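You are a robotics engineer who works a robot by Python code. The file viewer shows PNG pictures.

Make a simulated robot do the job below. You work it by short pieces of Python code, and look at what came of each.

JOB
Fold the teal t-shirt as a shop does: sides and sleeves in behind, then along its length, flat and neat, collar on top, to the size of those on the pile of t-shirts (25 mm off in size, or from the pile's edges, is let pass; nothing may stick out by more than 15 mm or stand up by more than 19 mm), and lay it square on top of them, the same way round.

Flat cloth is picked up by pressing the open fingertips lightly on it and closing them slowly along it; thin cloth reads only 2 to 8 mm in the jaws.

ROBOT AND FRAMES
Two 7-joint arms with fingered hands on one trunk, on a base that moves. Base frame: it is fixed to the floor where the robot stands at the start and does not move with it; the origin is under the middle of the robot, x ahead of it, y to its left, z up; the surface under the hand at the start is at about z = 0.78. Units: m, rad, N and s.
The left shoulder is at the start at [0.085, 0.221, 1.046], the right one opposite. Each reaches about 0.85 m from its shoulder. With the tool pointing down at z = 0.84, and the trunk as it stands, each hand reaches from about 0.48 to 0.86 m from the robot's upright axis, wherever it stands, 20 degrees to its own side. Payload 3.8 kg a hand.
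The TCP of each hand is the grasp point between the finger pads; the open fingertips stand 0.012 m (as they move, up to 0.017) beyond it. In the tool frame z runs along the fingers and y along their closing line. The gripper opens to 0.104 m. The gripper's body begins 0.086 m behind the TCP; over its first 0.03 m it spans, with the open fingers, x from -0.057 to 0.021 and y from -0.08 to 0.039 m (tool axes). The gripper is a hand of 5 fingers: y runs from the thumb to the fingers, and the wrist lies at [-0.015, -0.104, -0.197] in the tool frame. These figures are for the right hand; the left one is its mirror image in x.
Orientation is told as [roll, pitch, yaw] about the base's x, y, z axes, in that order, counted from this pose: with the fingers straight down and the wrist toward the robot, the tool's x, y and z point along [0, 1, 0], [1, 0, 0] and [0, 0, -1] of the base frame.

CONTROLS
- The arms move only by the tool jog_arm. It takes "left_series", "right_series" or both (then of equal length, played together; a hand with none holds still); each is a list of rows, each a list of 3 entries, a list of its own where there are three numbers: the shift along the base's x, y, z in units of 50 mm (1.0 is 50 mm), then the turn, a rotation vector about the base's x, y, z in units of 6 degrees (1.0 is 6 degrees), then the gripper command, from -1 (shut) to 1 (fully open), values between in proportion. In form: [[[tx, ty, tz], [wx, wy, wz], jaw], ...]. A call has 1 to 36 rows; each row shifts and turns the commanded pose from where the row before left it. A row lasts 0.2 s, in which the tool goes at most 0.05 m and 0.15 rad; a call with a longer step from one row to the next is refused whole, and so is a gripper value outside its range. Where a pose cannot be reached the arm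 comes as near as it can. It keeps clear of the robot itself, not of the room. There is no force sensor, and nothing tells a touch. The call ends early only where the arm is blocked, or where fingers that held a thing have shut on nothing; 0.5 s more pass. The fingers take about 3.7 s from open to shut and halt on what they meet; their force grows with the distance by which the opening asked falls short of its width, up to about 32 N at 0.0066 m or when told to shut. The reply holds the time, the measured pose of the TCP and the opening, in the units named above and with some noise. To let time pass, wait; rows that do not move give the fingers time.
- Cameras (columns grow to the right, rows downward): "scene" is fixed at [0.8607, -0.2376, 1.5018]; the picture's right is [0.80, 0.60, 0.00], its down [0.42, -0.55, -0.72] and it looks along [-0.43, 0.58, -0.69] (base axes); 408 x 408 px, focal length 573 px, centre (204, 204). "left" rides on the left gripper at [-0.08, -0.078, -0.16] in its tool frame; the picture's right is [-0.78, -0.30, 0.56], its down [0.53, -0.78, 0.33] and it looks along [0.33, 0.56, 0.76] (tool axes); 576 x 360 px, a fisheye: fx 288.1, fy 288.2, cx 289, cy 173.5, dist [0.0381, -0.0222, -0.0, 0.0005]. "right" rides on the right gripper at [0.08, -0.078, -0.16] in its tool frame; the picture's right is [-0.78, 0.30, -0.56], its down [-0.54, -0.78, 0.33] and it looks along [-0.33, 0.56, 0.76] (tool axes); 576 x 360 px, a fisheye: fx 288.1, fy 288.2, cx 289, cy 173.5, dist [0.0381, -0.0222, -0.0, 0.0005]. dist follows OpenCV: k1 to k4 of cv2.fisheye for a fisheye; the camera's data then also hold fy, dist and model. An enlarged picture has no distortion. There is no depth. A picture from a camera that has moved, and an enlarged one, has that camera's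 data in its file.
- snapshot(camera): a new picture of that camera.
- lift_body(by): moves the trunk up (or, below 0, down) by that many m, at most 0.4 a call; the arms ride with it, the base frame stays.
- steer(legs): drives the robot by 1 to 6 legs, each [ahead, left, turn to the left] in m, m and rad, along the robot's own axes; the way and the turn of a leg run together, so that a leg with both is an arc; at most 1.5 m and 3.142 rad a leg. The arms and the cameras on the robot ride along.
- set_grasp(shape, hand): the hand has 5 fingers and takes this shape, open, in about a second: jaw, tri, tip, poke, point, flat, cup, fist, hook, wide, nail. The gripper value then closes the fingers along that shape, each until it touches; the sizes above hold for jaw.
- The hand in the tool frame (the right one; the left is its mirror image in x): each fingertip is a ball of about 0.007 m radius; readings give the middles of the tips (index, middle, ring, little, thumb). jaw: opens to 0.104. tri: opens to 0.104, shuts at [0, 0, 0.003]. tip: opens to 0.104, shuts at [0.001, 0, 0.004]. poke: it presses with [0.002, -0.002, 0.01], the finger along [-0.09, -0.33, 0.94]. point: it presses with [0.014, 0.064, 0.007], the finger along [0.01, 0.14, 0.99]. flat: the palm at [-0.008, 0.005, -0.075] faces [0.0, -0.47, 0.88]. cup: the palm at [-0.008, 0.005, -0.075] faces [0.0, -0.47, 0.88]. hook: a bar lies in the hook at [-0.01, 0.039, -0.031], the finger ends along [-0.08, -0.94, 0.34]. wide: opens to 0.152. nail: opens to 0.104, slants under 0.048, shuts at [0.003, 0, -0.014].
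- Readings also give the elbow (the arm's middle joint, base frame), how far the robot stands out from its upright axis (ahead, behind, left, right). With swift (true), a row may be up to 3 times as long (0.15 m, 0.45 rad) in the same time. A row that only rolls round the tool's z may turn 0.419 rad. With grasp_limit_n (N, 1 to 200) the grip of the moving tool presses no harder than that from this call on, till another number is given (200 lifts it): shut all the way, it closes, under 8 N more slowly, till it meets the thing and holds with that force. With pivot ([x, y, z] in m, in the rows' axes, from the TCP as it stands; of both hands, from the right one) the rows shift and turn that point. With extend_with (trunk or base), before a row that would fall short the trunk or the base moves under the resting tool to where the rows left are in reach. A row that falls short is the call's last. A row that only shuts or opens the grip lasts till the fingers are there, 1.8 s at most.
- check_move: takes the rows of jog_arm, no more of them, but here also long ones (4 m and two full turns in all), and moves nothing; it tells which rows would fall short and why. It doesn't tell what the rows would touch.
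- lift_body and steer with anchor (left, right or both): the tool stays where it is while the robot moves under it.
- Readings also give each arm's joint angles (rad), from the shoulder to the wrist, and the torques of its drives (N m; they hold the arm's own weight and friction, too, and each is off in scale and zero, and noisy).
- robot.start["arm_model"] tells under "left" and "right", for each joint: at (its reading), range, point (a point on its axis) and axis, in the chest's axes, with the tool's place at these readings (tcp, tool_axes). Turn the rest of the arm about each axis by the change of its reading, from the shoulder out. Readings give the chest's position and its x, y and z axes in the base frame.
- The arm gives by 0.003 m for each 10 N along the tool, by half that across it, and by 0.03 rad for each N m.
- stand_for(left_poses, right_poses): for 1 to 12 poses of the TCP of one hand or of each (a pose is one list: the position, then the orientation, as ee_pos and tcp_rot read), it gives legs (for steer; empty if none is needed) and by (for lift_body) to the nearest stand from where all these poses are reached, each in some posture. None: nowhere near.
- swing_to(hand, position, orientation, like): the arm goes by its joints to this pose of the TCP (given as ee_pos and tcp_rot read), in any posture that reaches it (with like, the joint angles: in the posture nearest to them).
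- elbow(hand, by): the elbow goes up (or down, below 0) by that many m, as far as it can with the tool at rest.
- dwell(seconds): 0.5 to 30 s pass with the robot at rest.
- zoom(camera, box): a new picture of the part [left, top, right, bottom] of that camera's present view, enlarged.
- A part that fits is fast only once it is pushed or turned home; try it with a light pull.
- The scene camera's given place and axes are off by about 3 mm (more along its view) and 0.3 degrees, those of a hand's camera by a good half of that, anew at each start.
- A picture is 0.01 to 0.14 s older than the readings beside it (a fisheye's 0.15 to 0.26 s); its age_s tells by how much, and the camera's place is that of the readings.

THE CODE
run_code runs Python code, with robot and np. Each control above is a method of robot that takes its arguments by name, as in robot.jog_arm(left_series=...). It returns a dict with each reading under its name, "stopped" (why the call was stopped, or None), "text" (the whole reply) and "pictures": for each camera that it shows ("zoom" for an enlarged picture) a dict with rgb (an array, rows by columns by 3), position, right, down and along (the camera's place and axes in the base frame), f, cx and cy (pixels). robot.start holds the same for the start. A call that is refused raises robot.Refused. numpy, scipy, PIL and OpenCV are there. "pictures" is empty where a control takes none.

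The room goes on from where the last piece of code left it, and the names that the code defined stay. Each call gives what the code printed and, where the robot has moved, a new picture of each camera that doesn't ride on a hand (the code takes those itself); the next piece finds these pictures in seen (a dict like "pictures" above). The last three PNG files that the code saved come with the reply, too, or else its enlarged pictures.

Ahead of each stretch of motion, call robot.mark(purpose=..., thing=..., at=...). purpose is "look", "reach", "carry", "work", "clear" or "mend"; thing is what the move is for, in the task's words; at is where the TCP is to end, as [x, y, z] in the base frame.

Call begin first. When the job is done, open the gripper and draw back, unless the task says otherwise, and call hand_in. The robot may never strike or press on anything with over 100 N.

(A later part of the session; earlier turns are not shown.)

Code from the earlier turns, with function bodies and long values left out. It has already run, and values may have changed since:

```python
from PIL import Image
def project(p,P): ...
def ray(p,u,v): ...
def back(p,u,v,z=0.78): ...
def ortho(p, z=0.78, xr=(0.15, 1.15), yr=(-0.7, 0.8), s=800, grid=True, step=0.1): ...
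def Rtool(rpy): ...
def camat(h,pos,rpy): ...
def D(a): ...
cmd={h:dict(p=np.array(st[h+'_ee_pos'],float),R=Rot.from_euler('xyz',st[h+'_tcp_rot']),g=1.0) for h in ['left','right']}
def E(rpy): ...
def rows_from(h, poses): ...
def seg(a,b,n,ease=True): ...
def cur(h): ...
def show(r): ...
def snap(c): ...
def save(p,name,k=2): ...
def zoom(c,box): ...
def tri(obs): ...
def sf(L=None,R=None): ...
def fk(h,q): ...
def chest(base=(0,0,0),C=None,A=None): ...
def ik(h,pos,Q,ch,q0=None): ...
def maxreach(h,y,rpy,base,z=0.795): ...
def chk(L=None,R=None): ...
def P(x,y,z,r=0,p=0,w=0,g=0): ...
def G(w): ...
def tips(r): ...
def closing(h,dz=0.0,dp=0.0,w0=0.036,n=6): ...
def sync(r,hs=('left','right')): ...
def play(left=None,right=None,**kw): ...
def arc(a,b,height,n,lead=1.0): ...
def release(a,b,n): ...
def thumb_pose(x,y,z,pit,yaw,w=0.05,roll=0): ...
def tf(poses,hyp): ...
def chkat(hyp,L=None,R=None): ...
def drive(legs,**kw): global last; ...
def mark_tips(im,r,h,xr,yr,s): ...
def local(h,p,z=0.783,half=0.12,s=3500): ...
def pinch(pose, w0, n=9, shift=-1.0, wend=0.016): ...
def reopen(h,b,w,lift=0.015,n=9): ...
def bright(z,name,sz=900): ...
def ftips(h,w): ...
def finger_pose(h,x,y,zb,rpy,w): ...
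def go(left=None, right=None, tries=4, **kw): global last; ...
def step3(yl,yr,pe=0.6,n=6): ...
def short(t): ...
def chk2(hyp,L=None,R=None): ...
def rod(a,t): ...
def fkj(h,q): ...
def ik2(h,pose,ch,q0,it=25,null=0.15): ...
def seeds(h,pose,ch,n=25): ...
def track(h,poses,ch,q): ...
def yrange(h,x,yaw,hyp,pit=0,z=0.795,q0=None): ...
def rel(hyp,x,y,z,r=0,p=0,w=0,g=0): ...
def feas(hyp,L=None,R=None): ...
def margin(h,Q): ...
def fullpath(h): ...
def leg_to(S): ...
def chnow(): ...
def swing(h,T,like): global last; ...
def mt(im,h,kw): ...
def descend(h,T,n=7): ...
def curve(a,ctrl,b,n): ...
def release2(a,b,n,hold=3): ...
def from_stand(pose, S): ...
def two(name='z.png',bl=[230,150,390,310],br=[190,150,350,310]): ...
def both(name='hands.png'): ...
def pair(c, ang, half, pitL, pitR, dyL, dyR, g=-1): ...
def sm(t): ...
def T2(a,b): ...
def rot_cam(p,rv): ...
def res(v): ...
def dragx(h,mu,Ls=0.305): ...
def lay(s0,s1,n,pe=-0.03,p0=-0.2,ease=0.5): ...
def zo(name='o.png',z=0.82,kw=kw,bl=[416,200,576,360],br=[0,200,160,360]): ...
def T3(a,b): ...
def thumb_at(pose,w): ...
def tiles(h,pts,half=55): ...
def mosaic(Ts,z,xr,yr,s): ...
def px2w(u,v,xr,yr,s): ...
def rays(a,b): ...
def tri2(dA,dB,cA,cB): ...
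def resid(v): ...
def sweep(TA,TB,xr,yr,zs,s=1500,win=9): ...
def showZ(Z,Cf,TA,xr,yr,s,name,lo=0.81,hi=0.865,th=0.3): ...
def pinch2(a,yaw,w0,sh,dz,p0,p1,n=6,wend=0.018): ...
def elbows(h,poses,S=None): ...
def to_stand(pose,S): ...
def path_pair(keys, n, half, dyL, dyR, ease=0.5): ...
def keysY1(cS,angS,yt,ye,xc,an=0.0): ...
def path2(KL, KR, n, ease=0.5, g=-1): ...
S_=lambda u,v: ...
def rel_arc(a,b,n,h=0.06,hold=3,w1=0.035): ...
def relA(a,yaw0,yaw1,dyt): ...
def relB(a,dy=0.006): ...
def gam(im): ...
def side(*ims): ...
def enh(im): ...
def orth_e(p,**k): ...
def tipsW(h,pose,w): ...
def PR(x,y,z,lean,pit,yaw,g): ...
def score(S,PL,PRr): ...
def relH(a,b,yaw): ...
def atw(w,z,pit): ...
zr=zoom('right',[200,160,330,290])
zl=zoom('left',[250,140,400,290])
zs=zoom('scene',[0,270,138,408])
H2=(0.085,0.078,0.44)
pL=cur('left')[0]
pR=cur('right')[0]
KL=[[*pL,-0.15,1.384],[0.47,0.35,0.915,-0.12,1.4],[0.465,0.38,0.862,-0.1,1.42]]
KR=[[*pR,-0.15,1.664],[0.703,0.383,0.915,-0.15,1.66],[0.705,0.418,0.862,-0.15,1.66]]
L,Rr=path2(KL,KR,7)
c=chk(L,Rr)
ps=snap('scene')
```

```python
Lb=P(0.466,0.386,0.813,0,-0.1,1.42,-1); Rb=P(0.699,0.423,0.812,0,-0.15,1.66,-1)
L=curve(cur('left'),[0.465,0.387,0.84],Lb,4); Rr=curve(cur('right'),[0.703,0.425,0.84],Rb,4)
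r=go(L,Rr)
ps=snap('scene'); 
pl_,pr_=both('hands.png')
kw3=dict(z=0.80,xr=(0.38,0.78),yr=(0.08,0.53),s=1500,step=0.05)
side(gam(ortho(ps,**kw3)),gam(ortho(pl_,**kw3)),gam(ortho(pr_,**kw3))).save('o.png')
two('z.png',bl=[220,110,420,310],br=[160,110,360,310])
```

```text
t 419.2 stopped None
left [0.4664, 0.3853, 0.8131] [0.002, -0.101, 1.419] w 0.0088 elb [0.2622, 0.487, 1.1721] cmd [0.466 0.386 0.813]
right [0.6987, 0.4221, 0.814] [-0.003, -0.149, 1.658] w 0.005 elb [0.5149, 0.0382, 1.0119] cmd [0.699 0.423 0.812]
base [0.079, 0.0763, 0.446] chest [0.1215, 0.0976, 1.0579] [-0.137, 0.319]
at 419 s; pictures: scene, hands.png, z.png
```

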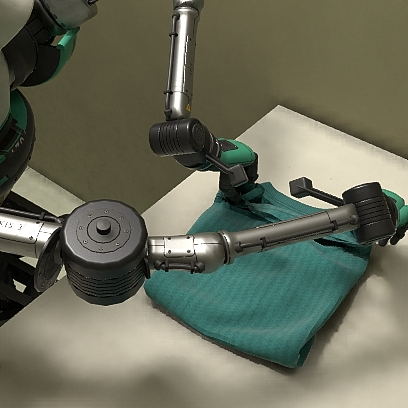

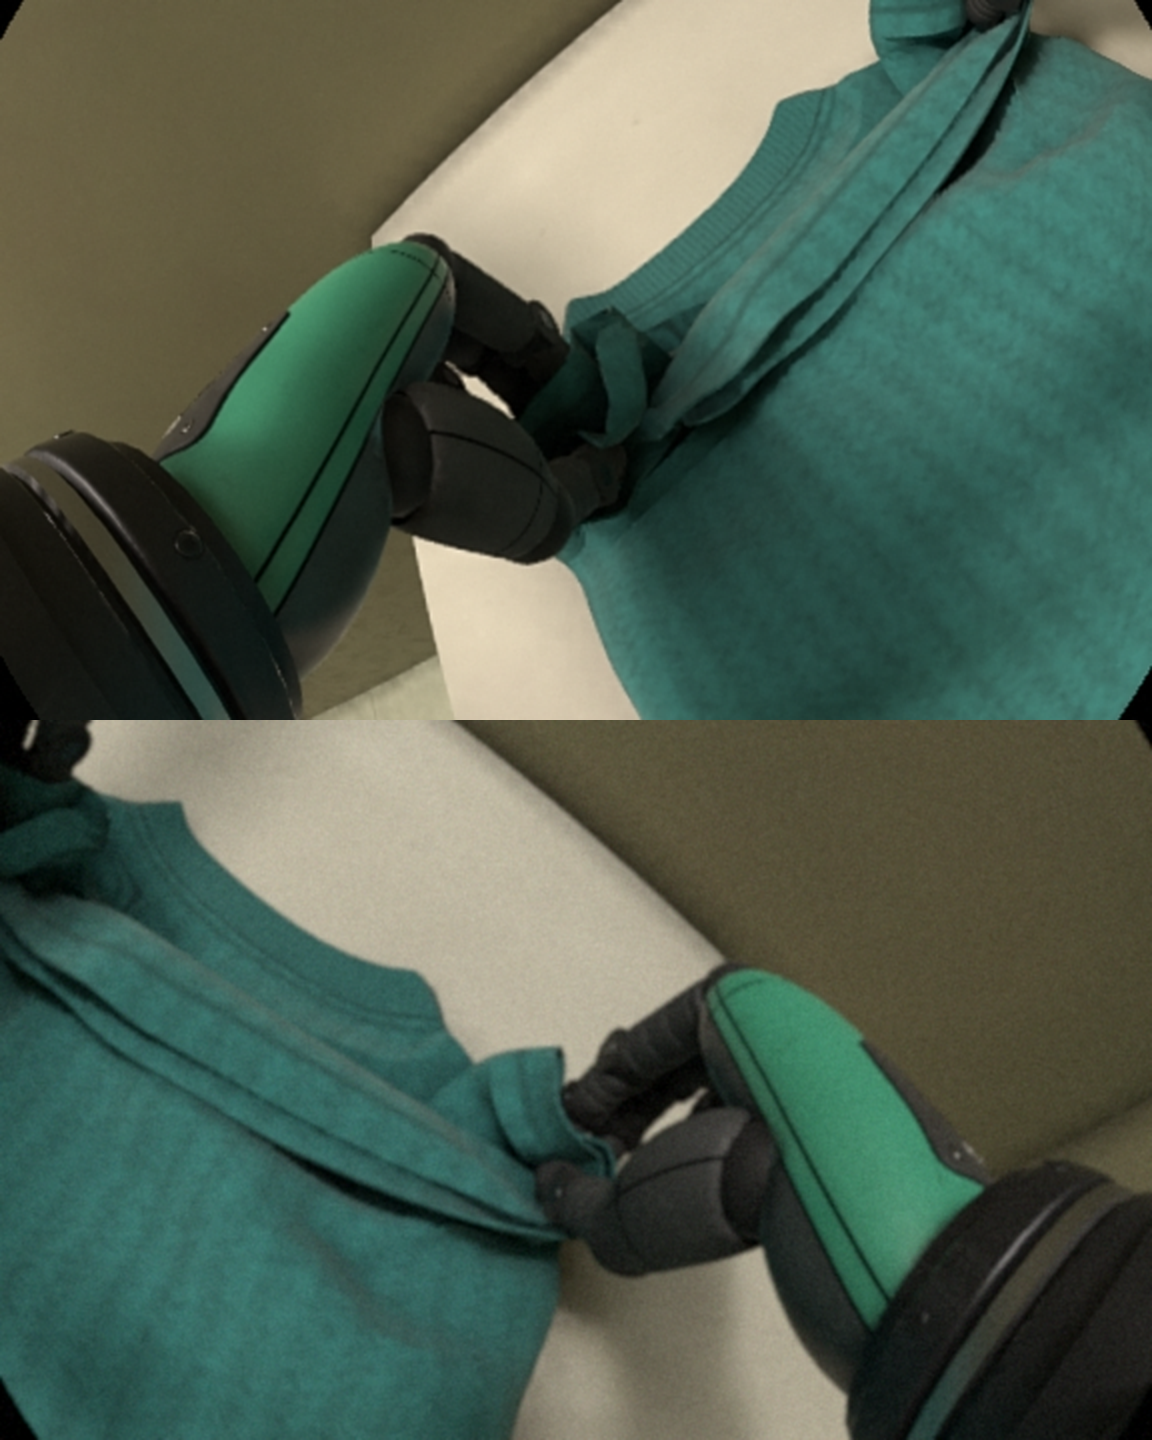

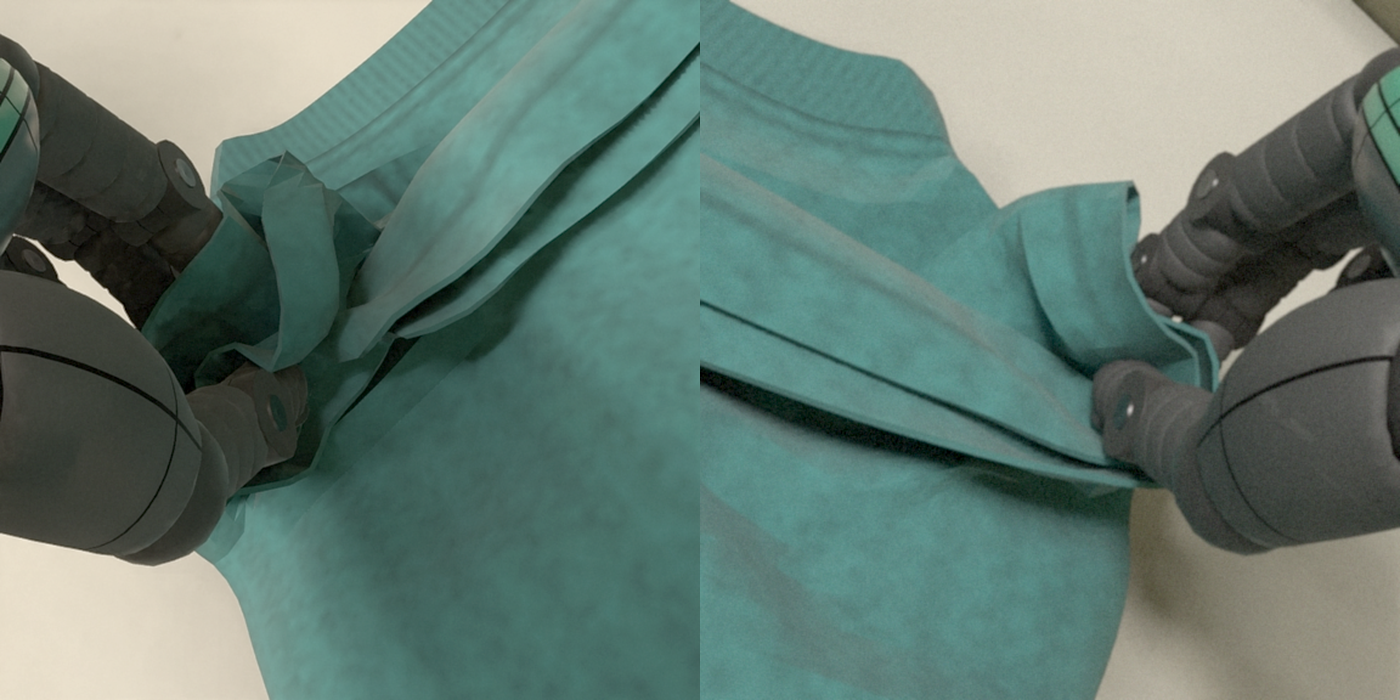

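View o.png

```text
The path o.png is not an absolute path, it should start with `/`. Maybe you meant /o.png?
```

```python
kw3=dict(z=0.80,xr=(0.38,0.78),yr=(0.08,0.53),s=1400,step=0.05)
side(gam(ortho(ps,**kw3)),gam(ortho(pl_,**kw3)),gam(ortho(pr_,**kw3))).save('o2.png')
```

```text
at 419 s; pictures: o2.png
```

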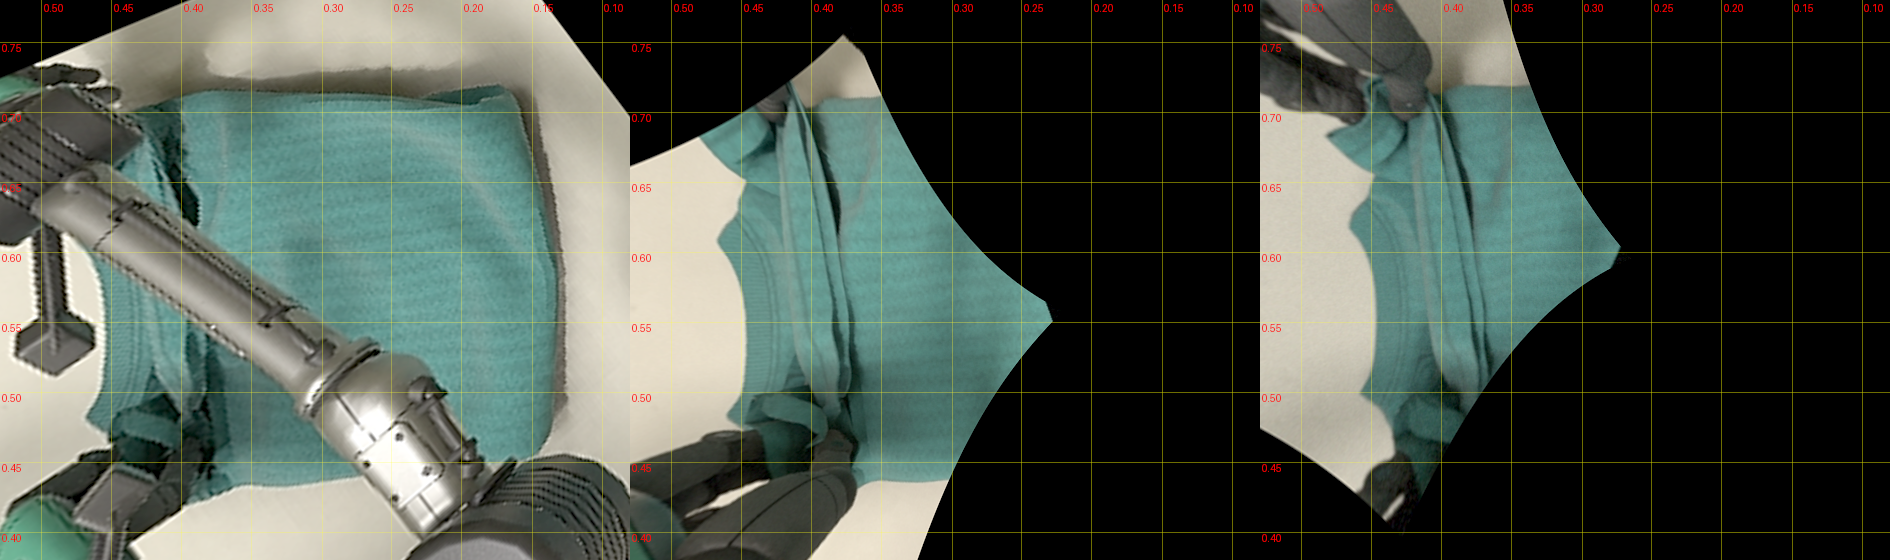

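```python
aR=P(0.676,0.425,0.811,0,-0.15,1.66,-1); aL=cur('left')
Rr=seg(cur('right'),aR,3); L=[aL]*3
def relF(a,b,yaw):
    d=np.array([np.cos(yaw),np.sin(yaw),0])
    o=[(a[0]+d*0.003,a[1],G(0.016)),(a[0]+d*0.008,a[1],G(0.023)),(a[0]+d*0.014,a[1],G(0.03)),(a[0]+d*0.02+[0,0,0.002],a[1],G(0.037)),(a[0]+d*0.026+[0,0,0.012],a[1],G(0.044))]
    return o+curve(o[-1],o[-1][0]+[0,0.005,0.04],b,4)
L+=relF(aL,P(0.475,0.40,0.885,0,-0.25,1.38,G(0.05)),1.42)
Rr+=relF(aR,P(0.678,0.42,0.885,0,-0.25,1.66,G(0.05)),1.66)
c=chk(L,Rr); print(c)
if 'every row' in c: r=go(L,Rr)
ps=snap('scene'); 
pl_,pr_=both('hands.png')
two('z.png',bl=[260,100,500,340],br=[70,110,310,350])
side(gam(ortho(ps,**kw3)),gam(ortho(pl_,**kw3)),gam(ortho(pr_,**kw3))).save('o2.png')
```

```text
every row is in reach
t 422.2 stopped None
left [0.4754, 0.3986, 0.8852] [-0.002, -0.25, 1.379] w 0.0498 elb [0.246, 0.476, 1.2079] cmd [0.475 0.4   0.885]
right [0.6776, 0.4195, 0.8865] [0.002, -0.246, 1.656] w 0.0476 elb [0.5341, -0.0089, 1.0341] cmd [0.678 0.42  0.885]
base [0.079, 0.0762, 0.446] chest [0.1216, 0.0979, 1.0574] [-0.137, 0.319]
at 422 s; pictures: scene, hands.png, z.png, o2.png
```

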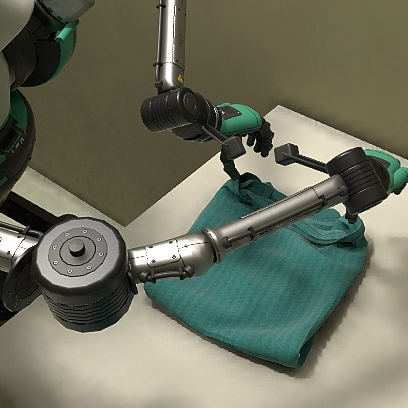

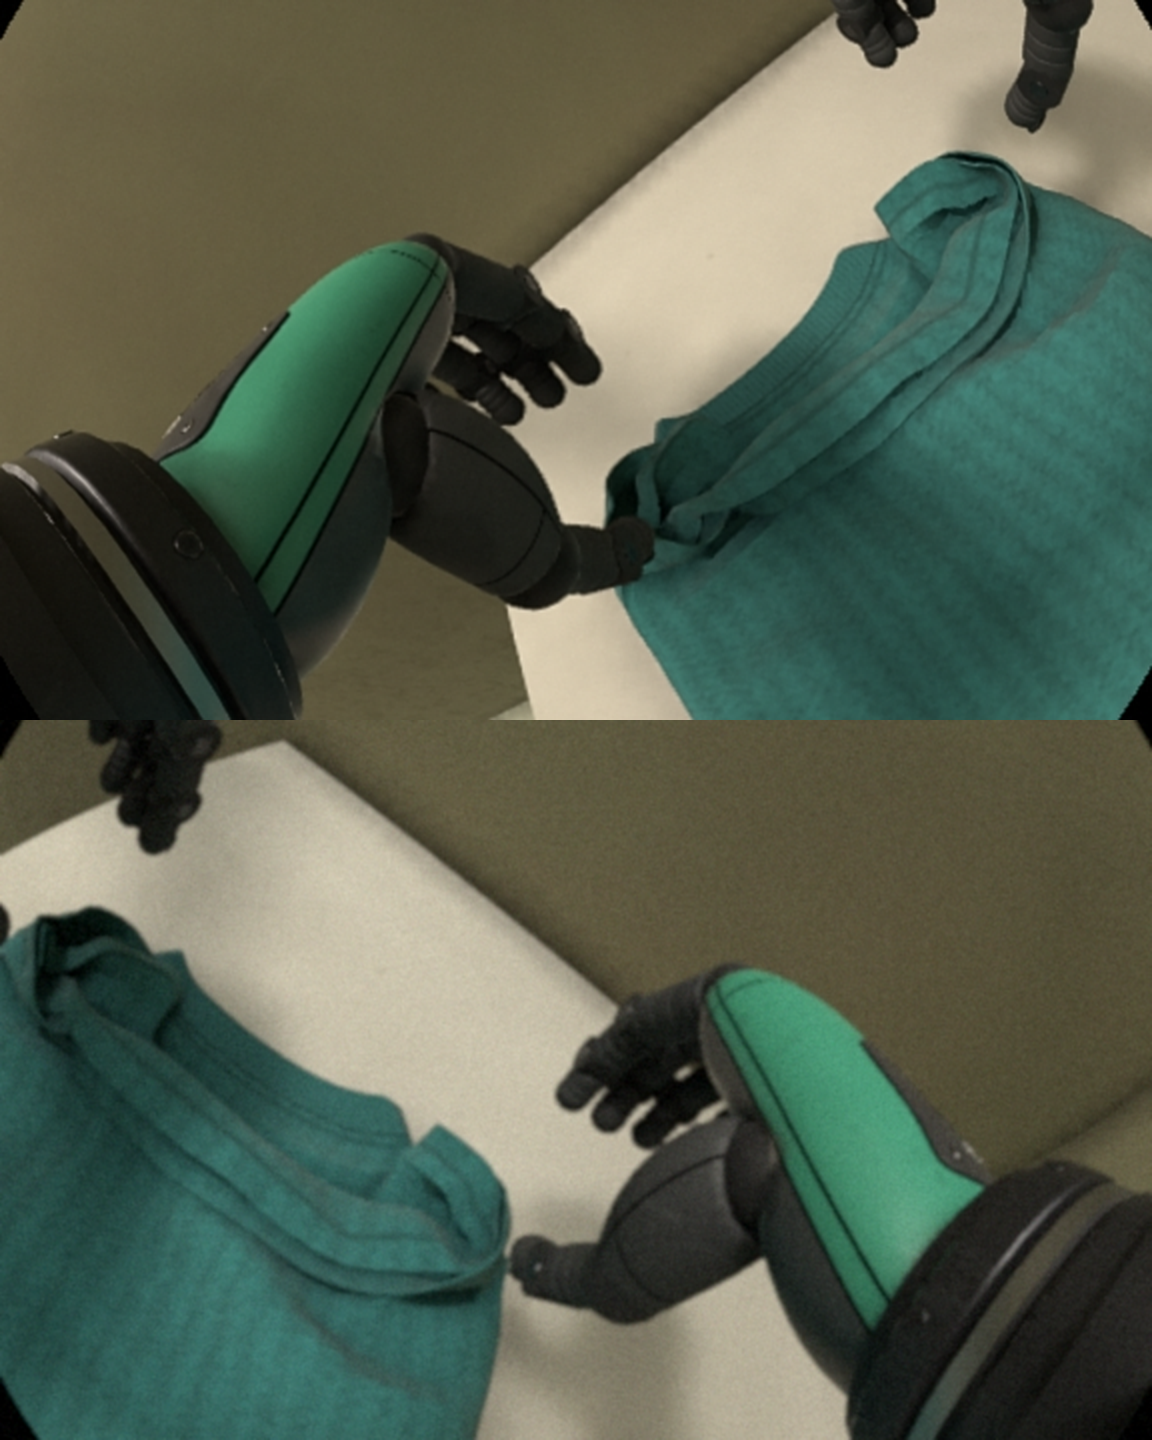

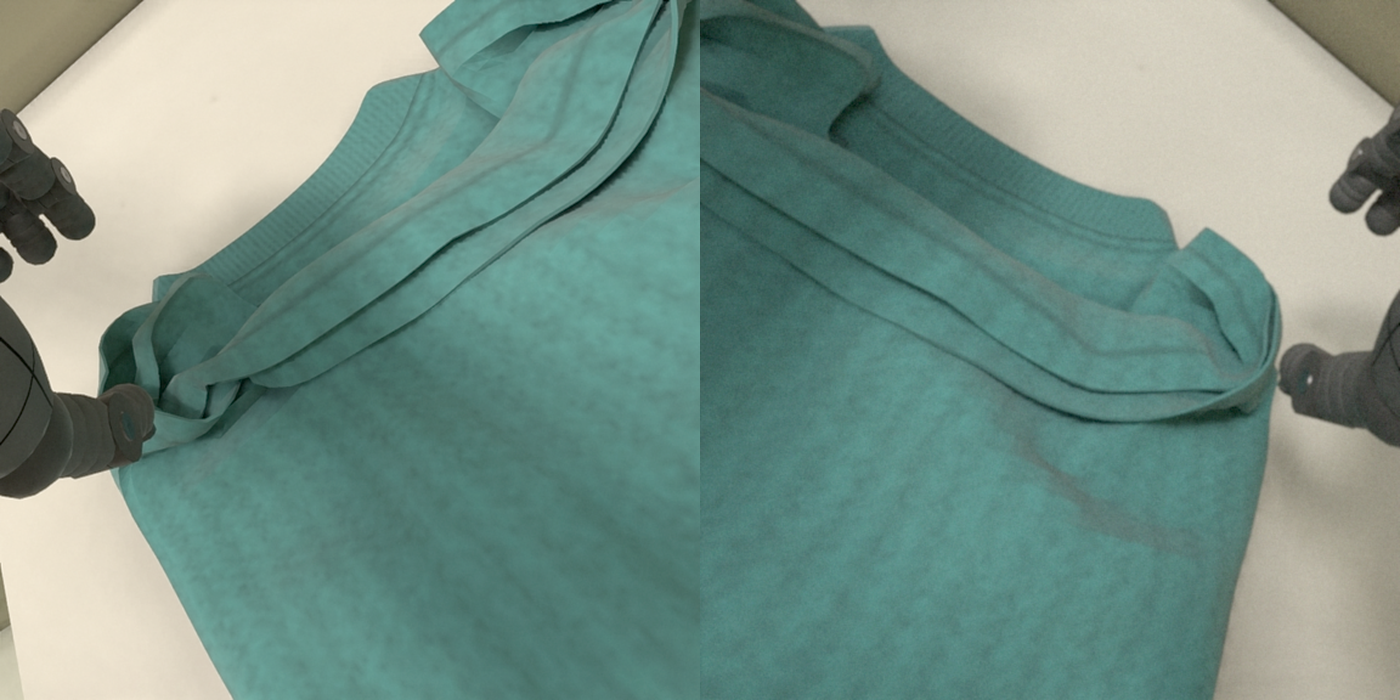

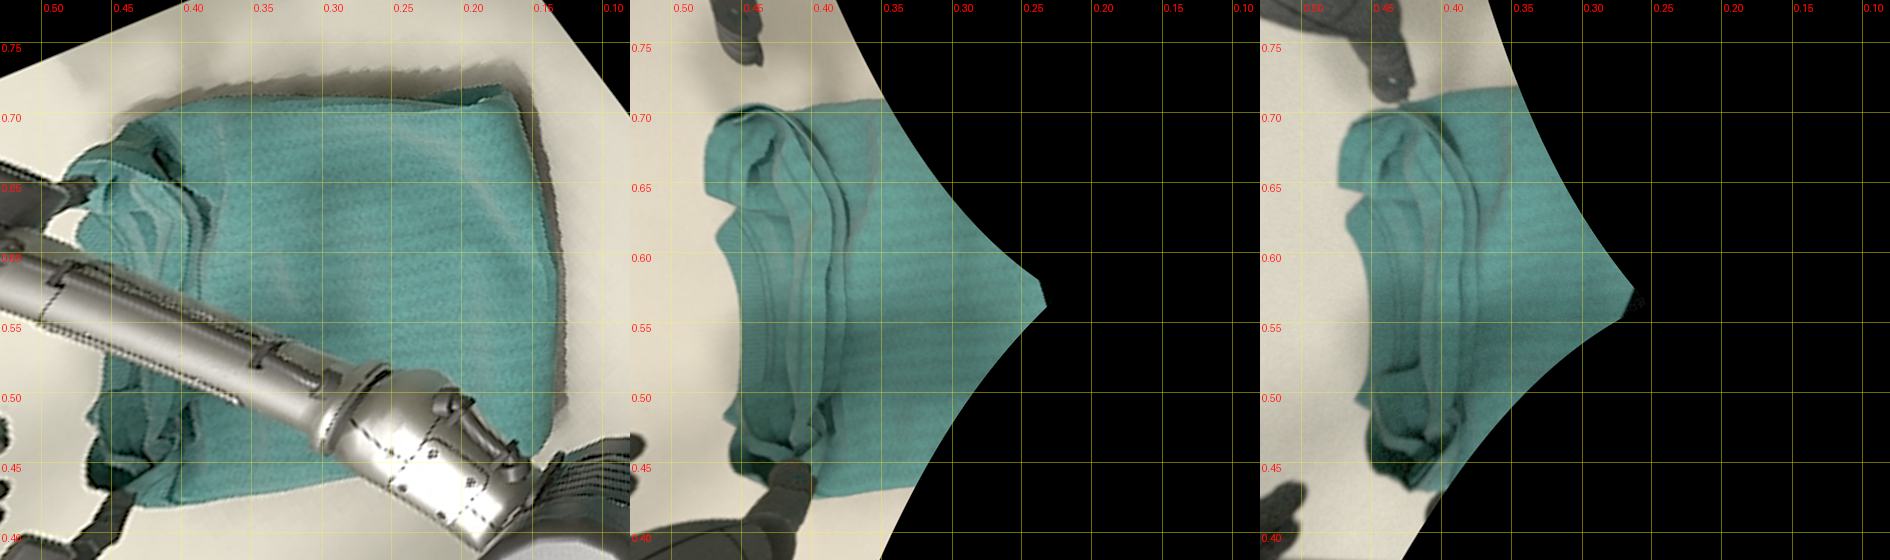

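```python
pts=[(x,y,0.81) for x in (0.45,0.52,0.59,0.67) for y in (0.34,0.42)]
TA=tiles('left',pts); TB=tiles('right',pts)
xr=(0.42,0.73); yr=(0.30,0.49); zs_=np.arange(0.78,0.86,0.001)
Z,Cf,sc=sweep(TA,TB,xr,yr,zs_,s=2000,win=8)
showZ(Z,Cf,TA,xr,yr,2000,'h.png',lo=0.78,hi=0.85,th=0.25)
for y in [0.33,0.35,0.365,0.385,0.40,0.43,0.455]:
    row=[]
    for x in [0.45,0.47,0.49,0.52,0.55,0.58,0.61,0.64,0.66,0.68,0.70]:
        i=int((xr[1]-x)*2000); j=int((yr[1]-y)*2000); row.append('%.3f'%Z[i,j] if Cf[i,j]>0.25 else '  -  ')
    print(y,' '.join(row))
```

```text
0.33   -     -     -   0.817 0.859 0.859 0.782 0.834 0.825 0.788   -  
0.35   -   0.783 0.809 0.839 0.837 0.809   -   0.802 0.857 0.822 0.812
0.365   -   0.840 0.810 0.811 0.806 0.813 0.805 0.812 0.813 0.835 0.797
0.385 0.808 0.809   -   0.817 0.817 0.812 0.804   -   0.859 0.791   -  
0.4   -     -     -   0.820 0.817 0.812 0.803   -   0.859 0.857 0.826
0.43 0.859 0.781 0.841 0.854 0.794 0.843 0.822   -   0.859 0.791 0.786
0.455 0.780 0.812   -   0.787 0.796 0.841 0.821   -   0.806 0.798 0.806
at 422 s; pictures: h.png
```

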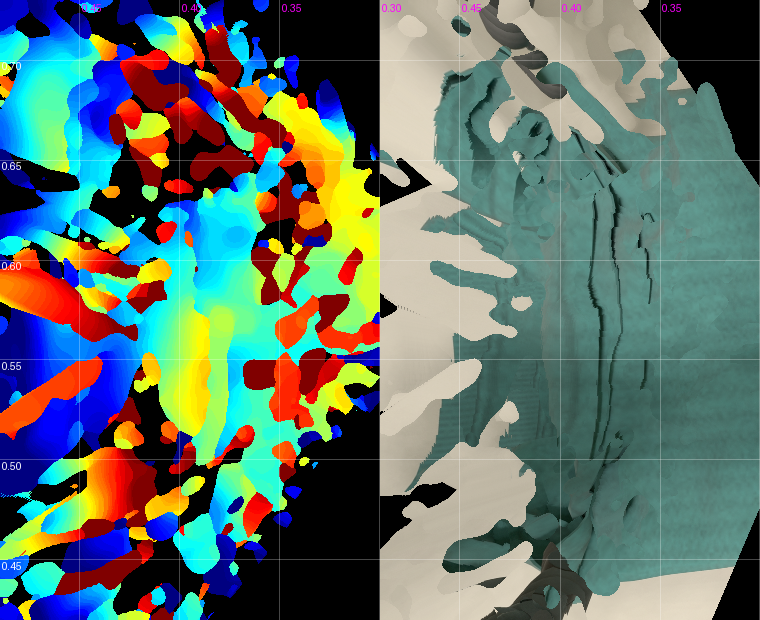

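```python
robot.mark(purpose='mend',thing='hem band of the teal t-shirt',at=[0.47,0.49,0.82])
def tpath(h,x0,dx,yaw,keys,ns,pit=-0.4):
    out=[]; a=cur(h)
    for (y,z),n in zip(keys,ns):
        b=thumb_pose(x0+dx*(y-keys[0][0]),y,z,pit,yaw); out+=seg(a,b,n,ease=False); a=b
    return out
kL=[(0.357,0.835),(0.36,0.812),(0.385,0.811),(0.418,0.816),(0.445,0.809),(0.458,0.807),(0.462,0.86)]
kR=[(0.367,0.835),(0.37,0.811),(0.395,0.810),(0.428,0.815),(0.452,0.809),(0.463,0.807),(0.465,0.86)]
ns=[3,2,2,2,2,1,3]
L=tpath('left',0.482,-0.1,1.3,kL,ns); Rr=tpath('right',0.672,-0.05,1.66,kR,ns)
c=chk(L,Rr); print(c)
if 'every row' in c: r=go(L,Rr)
ps=snap('scene'); 
pl_,pr_=both('hands.png')
side(gam(ortho(ps,**kw3)),gam(ortho(pl_,**kw3)),gam(ortho(pr_,**kw3))).save('o2.png')
```

```text
every row is in reach
t 425.7 stopped None
left [0.4793, 0.4876, 0.8757] [0.0, -0.398, 1.297] w 0.05 elb [0.215, 0.5179, 1.1909] cmd [0.4791 0.4893 0.8752]
right [0.6647, 0.4931, 0.8767] [0.001, -0.398, 1.656] w 0.048 elb [0.5091, 0.0499, 1.0129] cmd [0.6646 0.4932 0.8752]
base [0.0789, 0.0762, 0.446] chest [0.1213, 0.0978, 1.0577] [-0.137, 0.319]
at 426 s; pictures: scene, hands.png, o2.png
```

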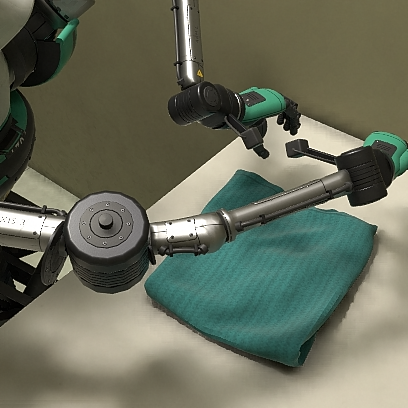

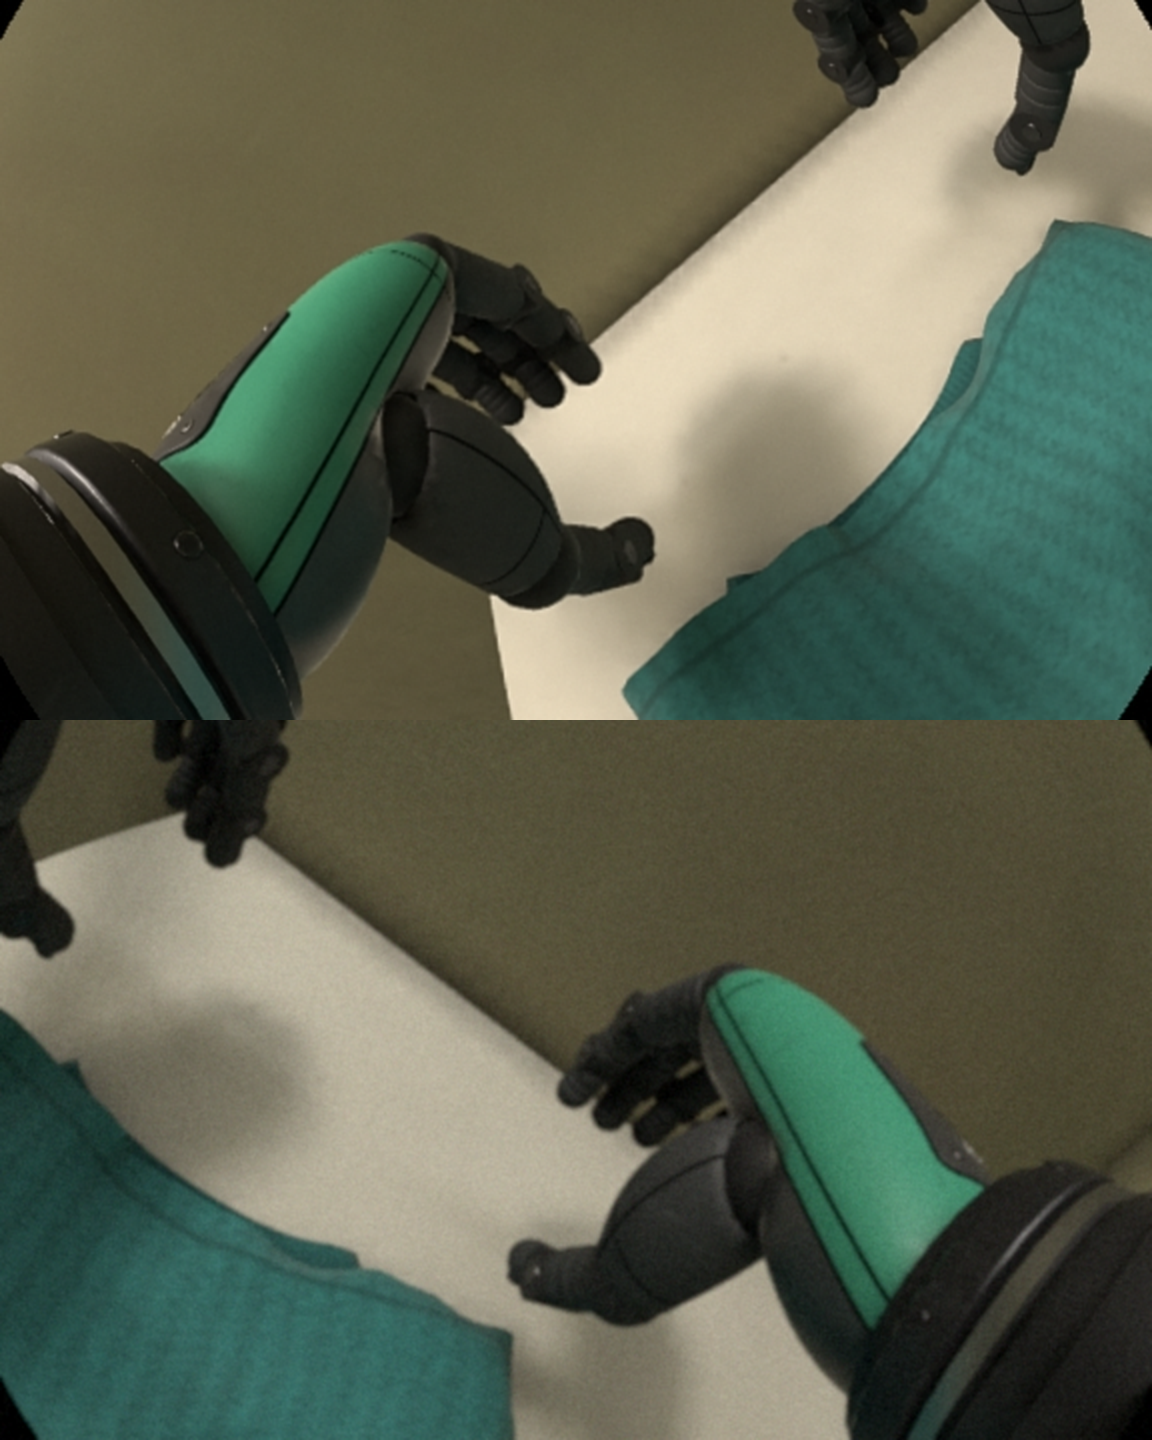

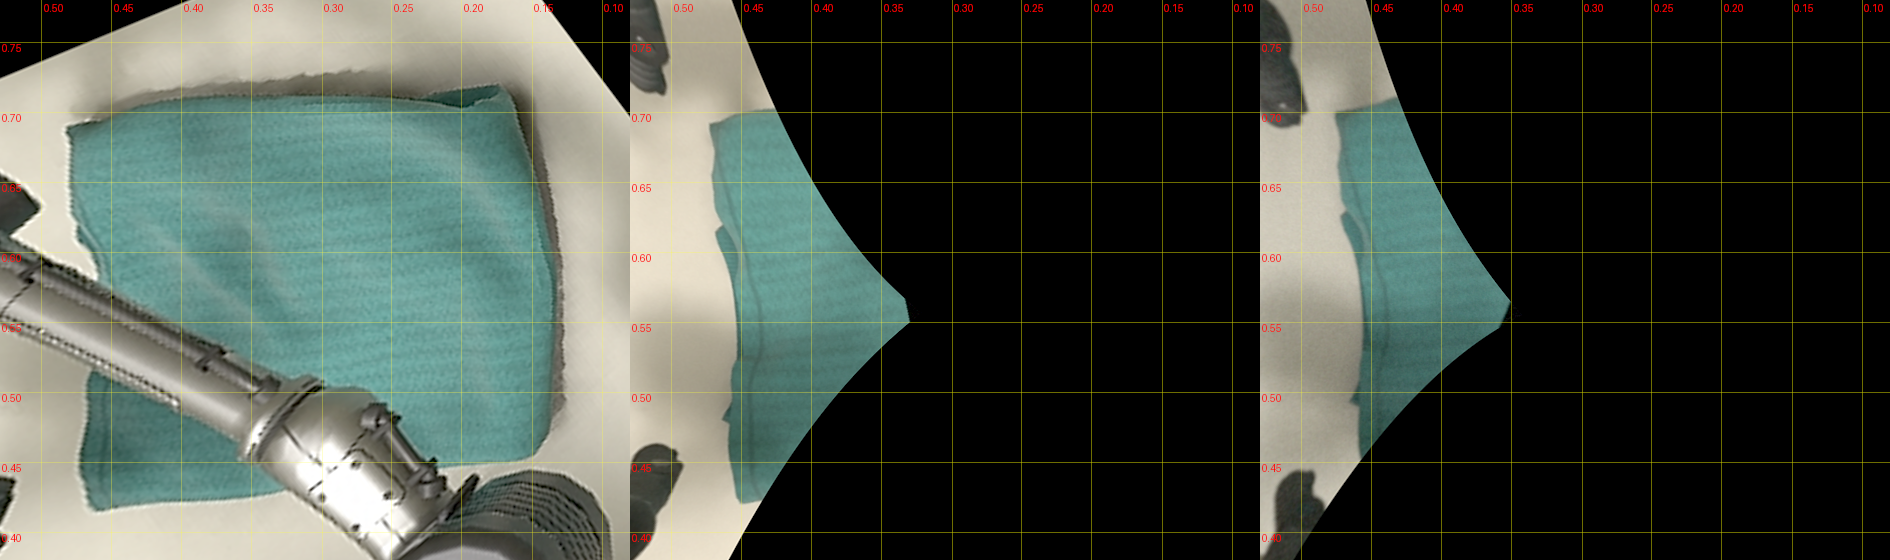

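```python
zl=zoom('left',[290,200,450,360]); zr=zoom('right',[130,200,290,360])
a=gam(ortho(zl,z=0.784,xr=(0.40,0.56),yr=(0.38,0.52),s=5000,step=0.02)); b=gam(ortho(zr,z=0.784,xr=(0.57,0.73),yr=(0.38,0.52),s=5000,step=0.02))
side(a,b).save('o.png')
z=zoom('scene',[250,190,408,380]); Image.fromarray(np.clip((z['rgb']/255.)**0.65*255,0,255).astype(np.uint8)).resize((z['rgb'].shape[1]*3,z['rgb'].shape[0]*3),Image.LANCZOS).save('z.png')
```

```text
at 426 s; pictures: o.png, z.png
```

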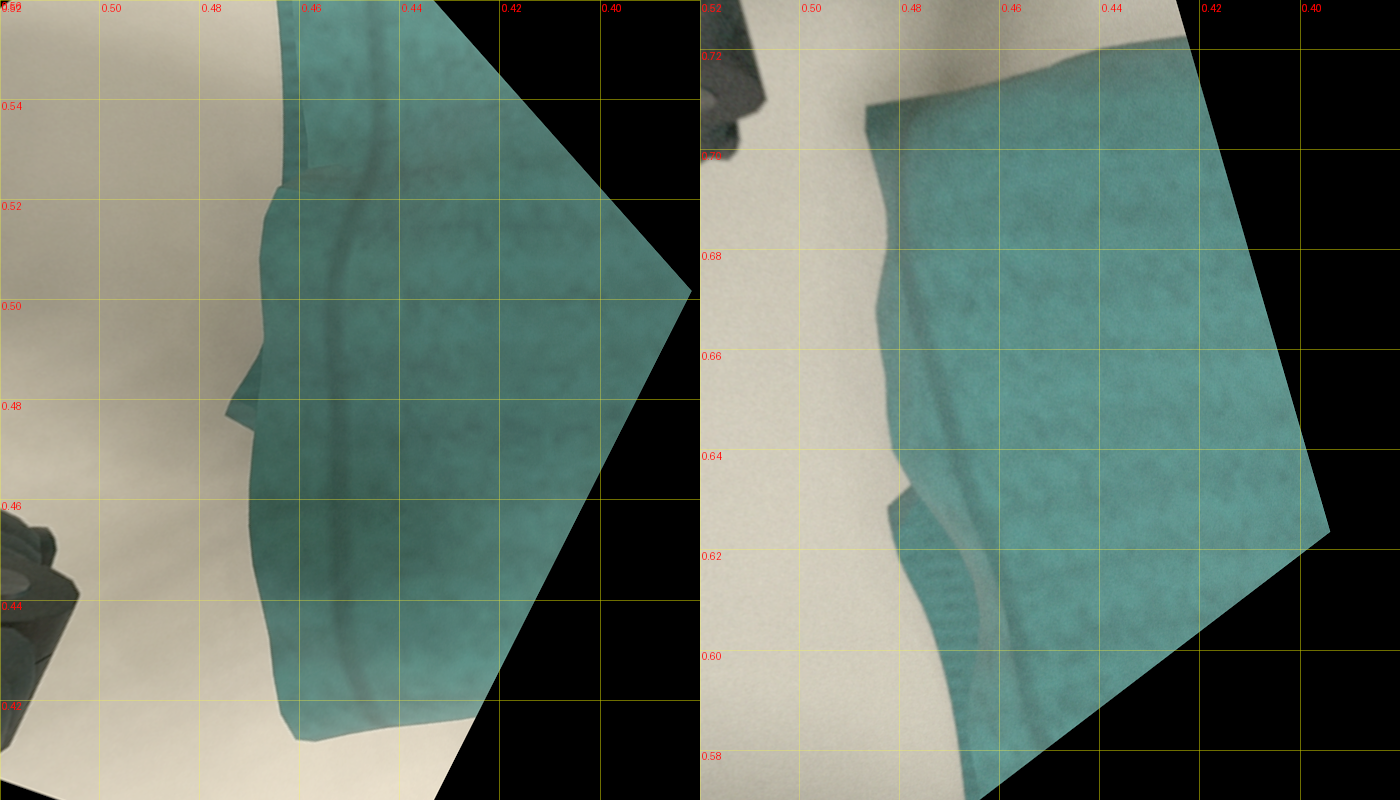

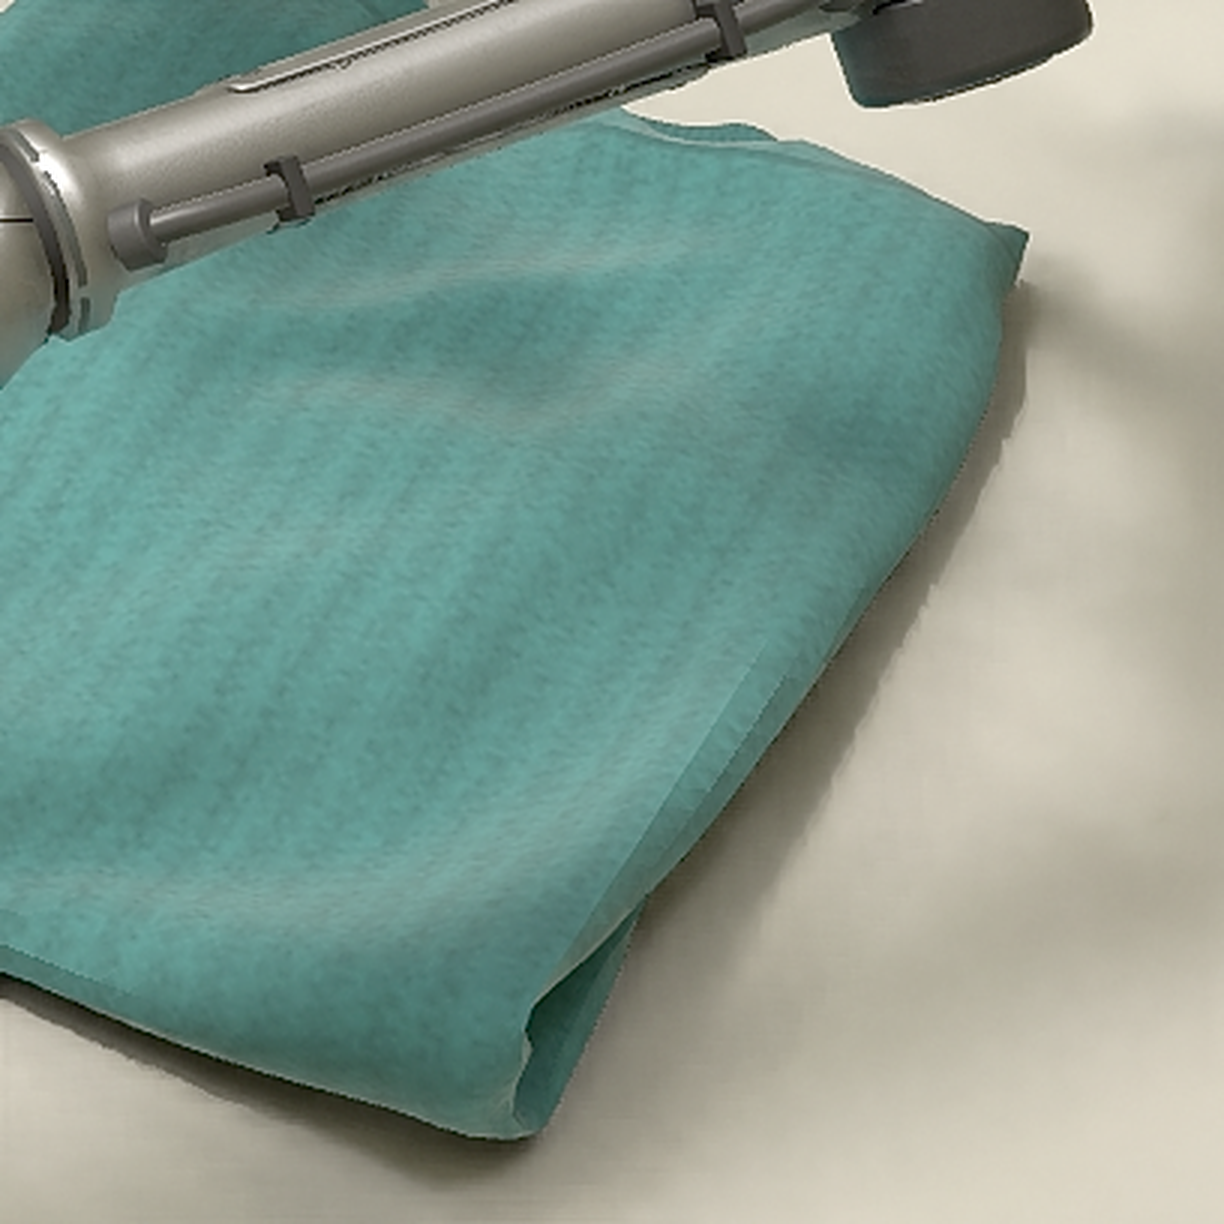

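```python
half=0.1045; dyL=1.364; dyR=1.574; angP=-np.pi/2+0.012; yc=-0.399
keys=[(0.85,1.15,-0.4),(0.905,1.085,-0.45),(0.80,1.005,-0.45),(0.73,0.935,-0.4),(0.675,0.85,-0.35),(0.62,0.84,-0.1),(0.70,0.84,0.0)]
PL=[];PRr=[]
for x,z,p in keys:
    a,b=pair([x,yc,z],angP,half,p,p,dyL,dyR); PL.append(a); PRr.append(b)
for S in [(0.18,-0.07,-0.22),(0.14,-0.07,-0.22),(0.14,-0.10,-0.25),(0.11,-0.10,-0.25),(0.14,-0.05,-0.35),(0.11,-0.05,-0.35),(0.14,-0.12,-0.1)]:
    a=elbows('left',PL,S); b=elbows('right',PRr,S)
    print(S,'L',[float(e) for _,e in a],'R',[float(e) for _,e in b],'Ry',[p[1] for p,_ in b],'Rz',min(p[2] for p,_ in b),'Lz',min(p[2] for p,_ in a))
```

```text
(0.18, -0.07, -0.22) L [0.0, 0.0, 0.0, 0.0, 0.0, 0.0, 0.0] R [0.0, 0.0, 0.0, 0.0, 0.0, 0.0, 0.0] Ry [-0.52, -0.51, -0.58, -0.6, -0.6, -0.59, -0.59] Rz 1.04 Lz 1.14
(0.14, -0.07, -0.22) L [0.0, 0.0, 0.0, 0.0, 0.0, 0.0, 0.0] R [0.0, 0.0, 0.0, 0.0, 0.0, 0.0, 0.0] Ry [-0.48, -0.45, -0.56, -0.59, -0.6, -0.6, -0.58] Rz 1.06 Lz 1.13
(0.14, -0.1, -0.25) L [0.0, 0.0, 0.0, 0.0, 0.0, 0.0, 0.0] R [0.0, 0.0, 0.0, 0.0, 0.0, 0.0, 0.0] Ry [-0.51, -0.48, -0.59, -0.61, -0.63, -0.63, -0.6] Rz 1.07 Lz 1.15
(0.11, -0.1, -0.25) L [0.0, 0.0, 0.0, 0.0, 0.0, 0.0, 0.0] R [0.0, 0.029, 0.076, 0.127, 0.16, 0.165, 0.097] Ry [-0.45, -0.4, -0.43, -0.45, -0.46, -0.46, -0.43] Rz 1.04 Lz 1.14
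(0.14, -0.05, -0.35) L [0.0, 0.0, 0.0, 0.0, 0.0, 0.0, 0.0] R [0.012, 0.126, 0.065, 0.114, 0.145, 0.15, 0.086] Ry [-0.42, -0.34, -0.4, -0.42, -0.44, -0.44, -0.41] Rz 1.04 Lz 1.14
(0.11, -0.05, -0.35) L [0.0, 0.0, 0.0, 0.0, 0.0, 0.0, 0.0] R [0.209, 0.376, 0.045, 0.094, 0.126, 0.131, 0.065] Ry [-0.32, -0.27, -0.39, -0.41, -0.43, -0.43, -0.4] Rz 1.04 Lz 1.13
(0.14, -0.12, -0.1) L [0.0, 0.0, 0.0, 0.0, 0.0, 0.0, 0.0] R [0.0, 0.0, 0.0, 0.0, 0.0, 0.0, 0.0] Ry [-0.56, -0.54, -0.62, -0.64, -0.64, -0.64, -0.63] Rz 1.04 Lz 1.14
at 426 s; pictures: none, as the robot has not moved
```

```python
robot.mark(purpose='reach',thing='folded teal t-shirt',at=[0.461,0.41,0.797])
yl,yr_=1.45,1.66
TL=P(0.461,0.411,0.7975,0,-0.02,yl,G(0.046)); TR=P(0.670,0.426,0.7975,0,-0.02,yr_,G(0.046))
L=curve(cur('left'),[0.461,0.405,0.875],TL,8); Rr=curve(cur('right'),[0.67,0.42,0.875],TR,8)
L2=pinch2(TL,yl,0.046,-0.008,0.0,-0.02,-0.08,n=7,wend=0.02); R2=pinch2(TR,yr_,0.046,-0.008,0.0,-0.02,-0.08,n=7,wend=0.02)
c=chk(L+L2,Rr+R2); print(c)
if 'every row' in c:
    r=go(L,Rr); tips(r)
    two('z.png',bl=[220,120,420,320],br=[160,120,360,320])
```

```text
every row is in reach
t 427.7 stopped None
left [0.4614, 0.4099, 0.7994] [-0.002, -0.023, 1.445] w 0.047 elb [0.2411, 0.5241, 1.1461] cmd [0.461  0.411  0.7975]
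right [0.6691, 0.4251, 0.8] [0.0, -0.021, 1.66] w 0.0464 elb [0.513, 0.0439, 1.0192] cmd [0.67   0.426  0.7975]
base [0.079, 0.0763, 0.446] chest [0.121, 0.0973, 1.0578] [-0.137, 0.319]
left tips [[-0.0059, 0.0309, 0.004], [0.0105, 0.03, 0.004], [0.0269, 0.0302, 0.0001], [0.0428, 0.0332, -0.0125], [0.0005, -0.0312, 0.0029]] tq [10.23, 0.4, 4.51, -0.29, -0.19, -0.21, -0.03]
right tips [[0.0056, 0.0294, 0.0041], [-0.0104, 0.0301, 0.0045], [-0.0265, 0.0313, 0.0001], [-0.0427, 0.033, -0.0116], [-0.0011, -0.0308, 0.0028]] tq [18.05, -1.4, 5.56, 1.62, 0.31, 0.35, 0.06]
at 428 s; pictures: scene, z.png
```

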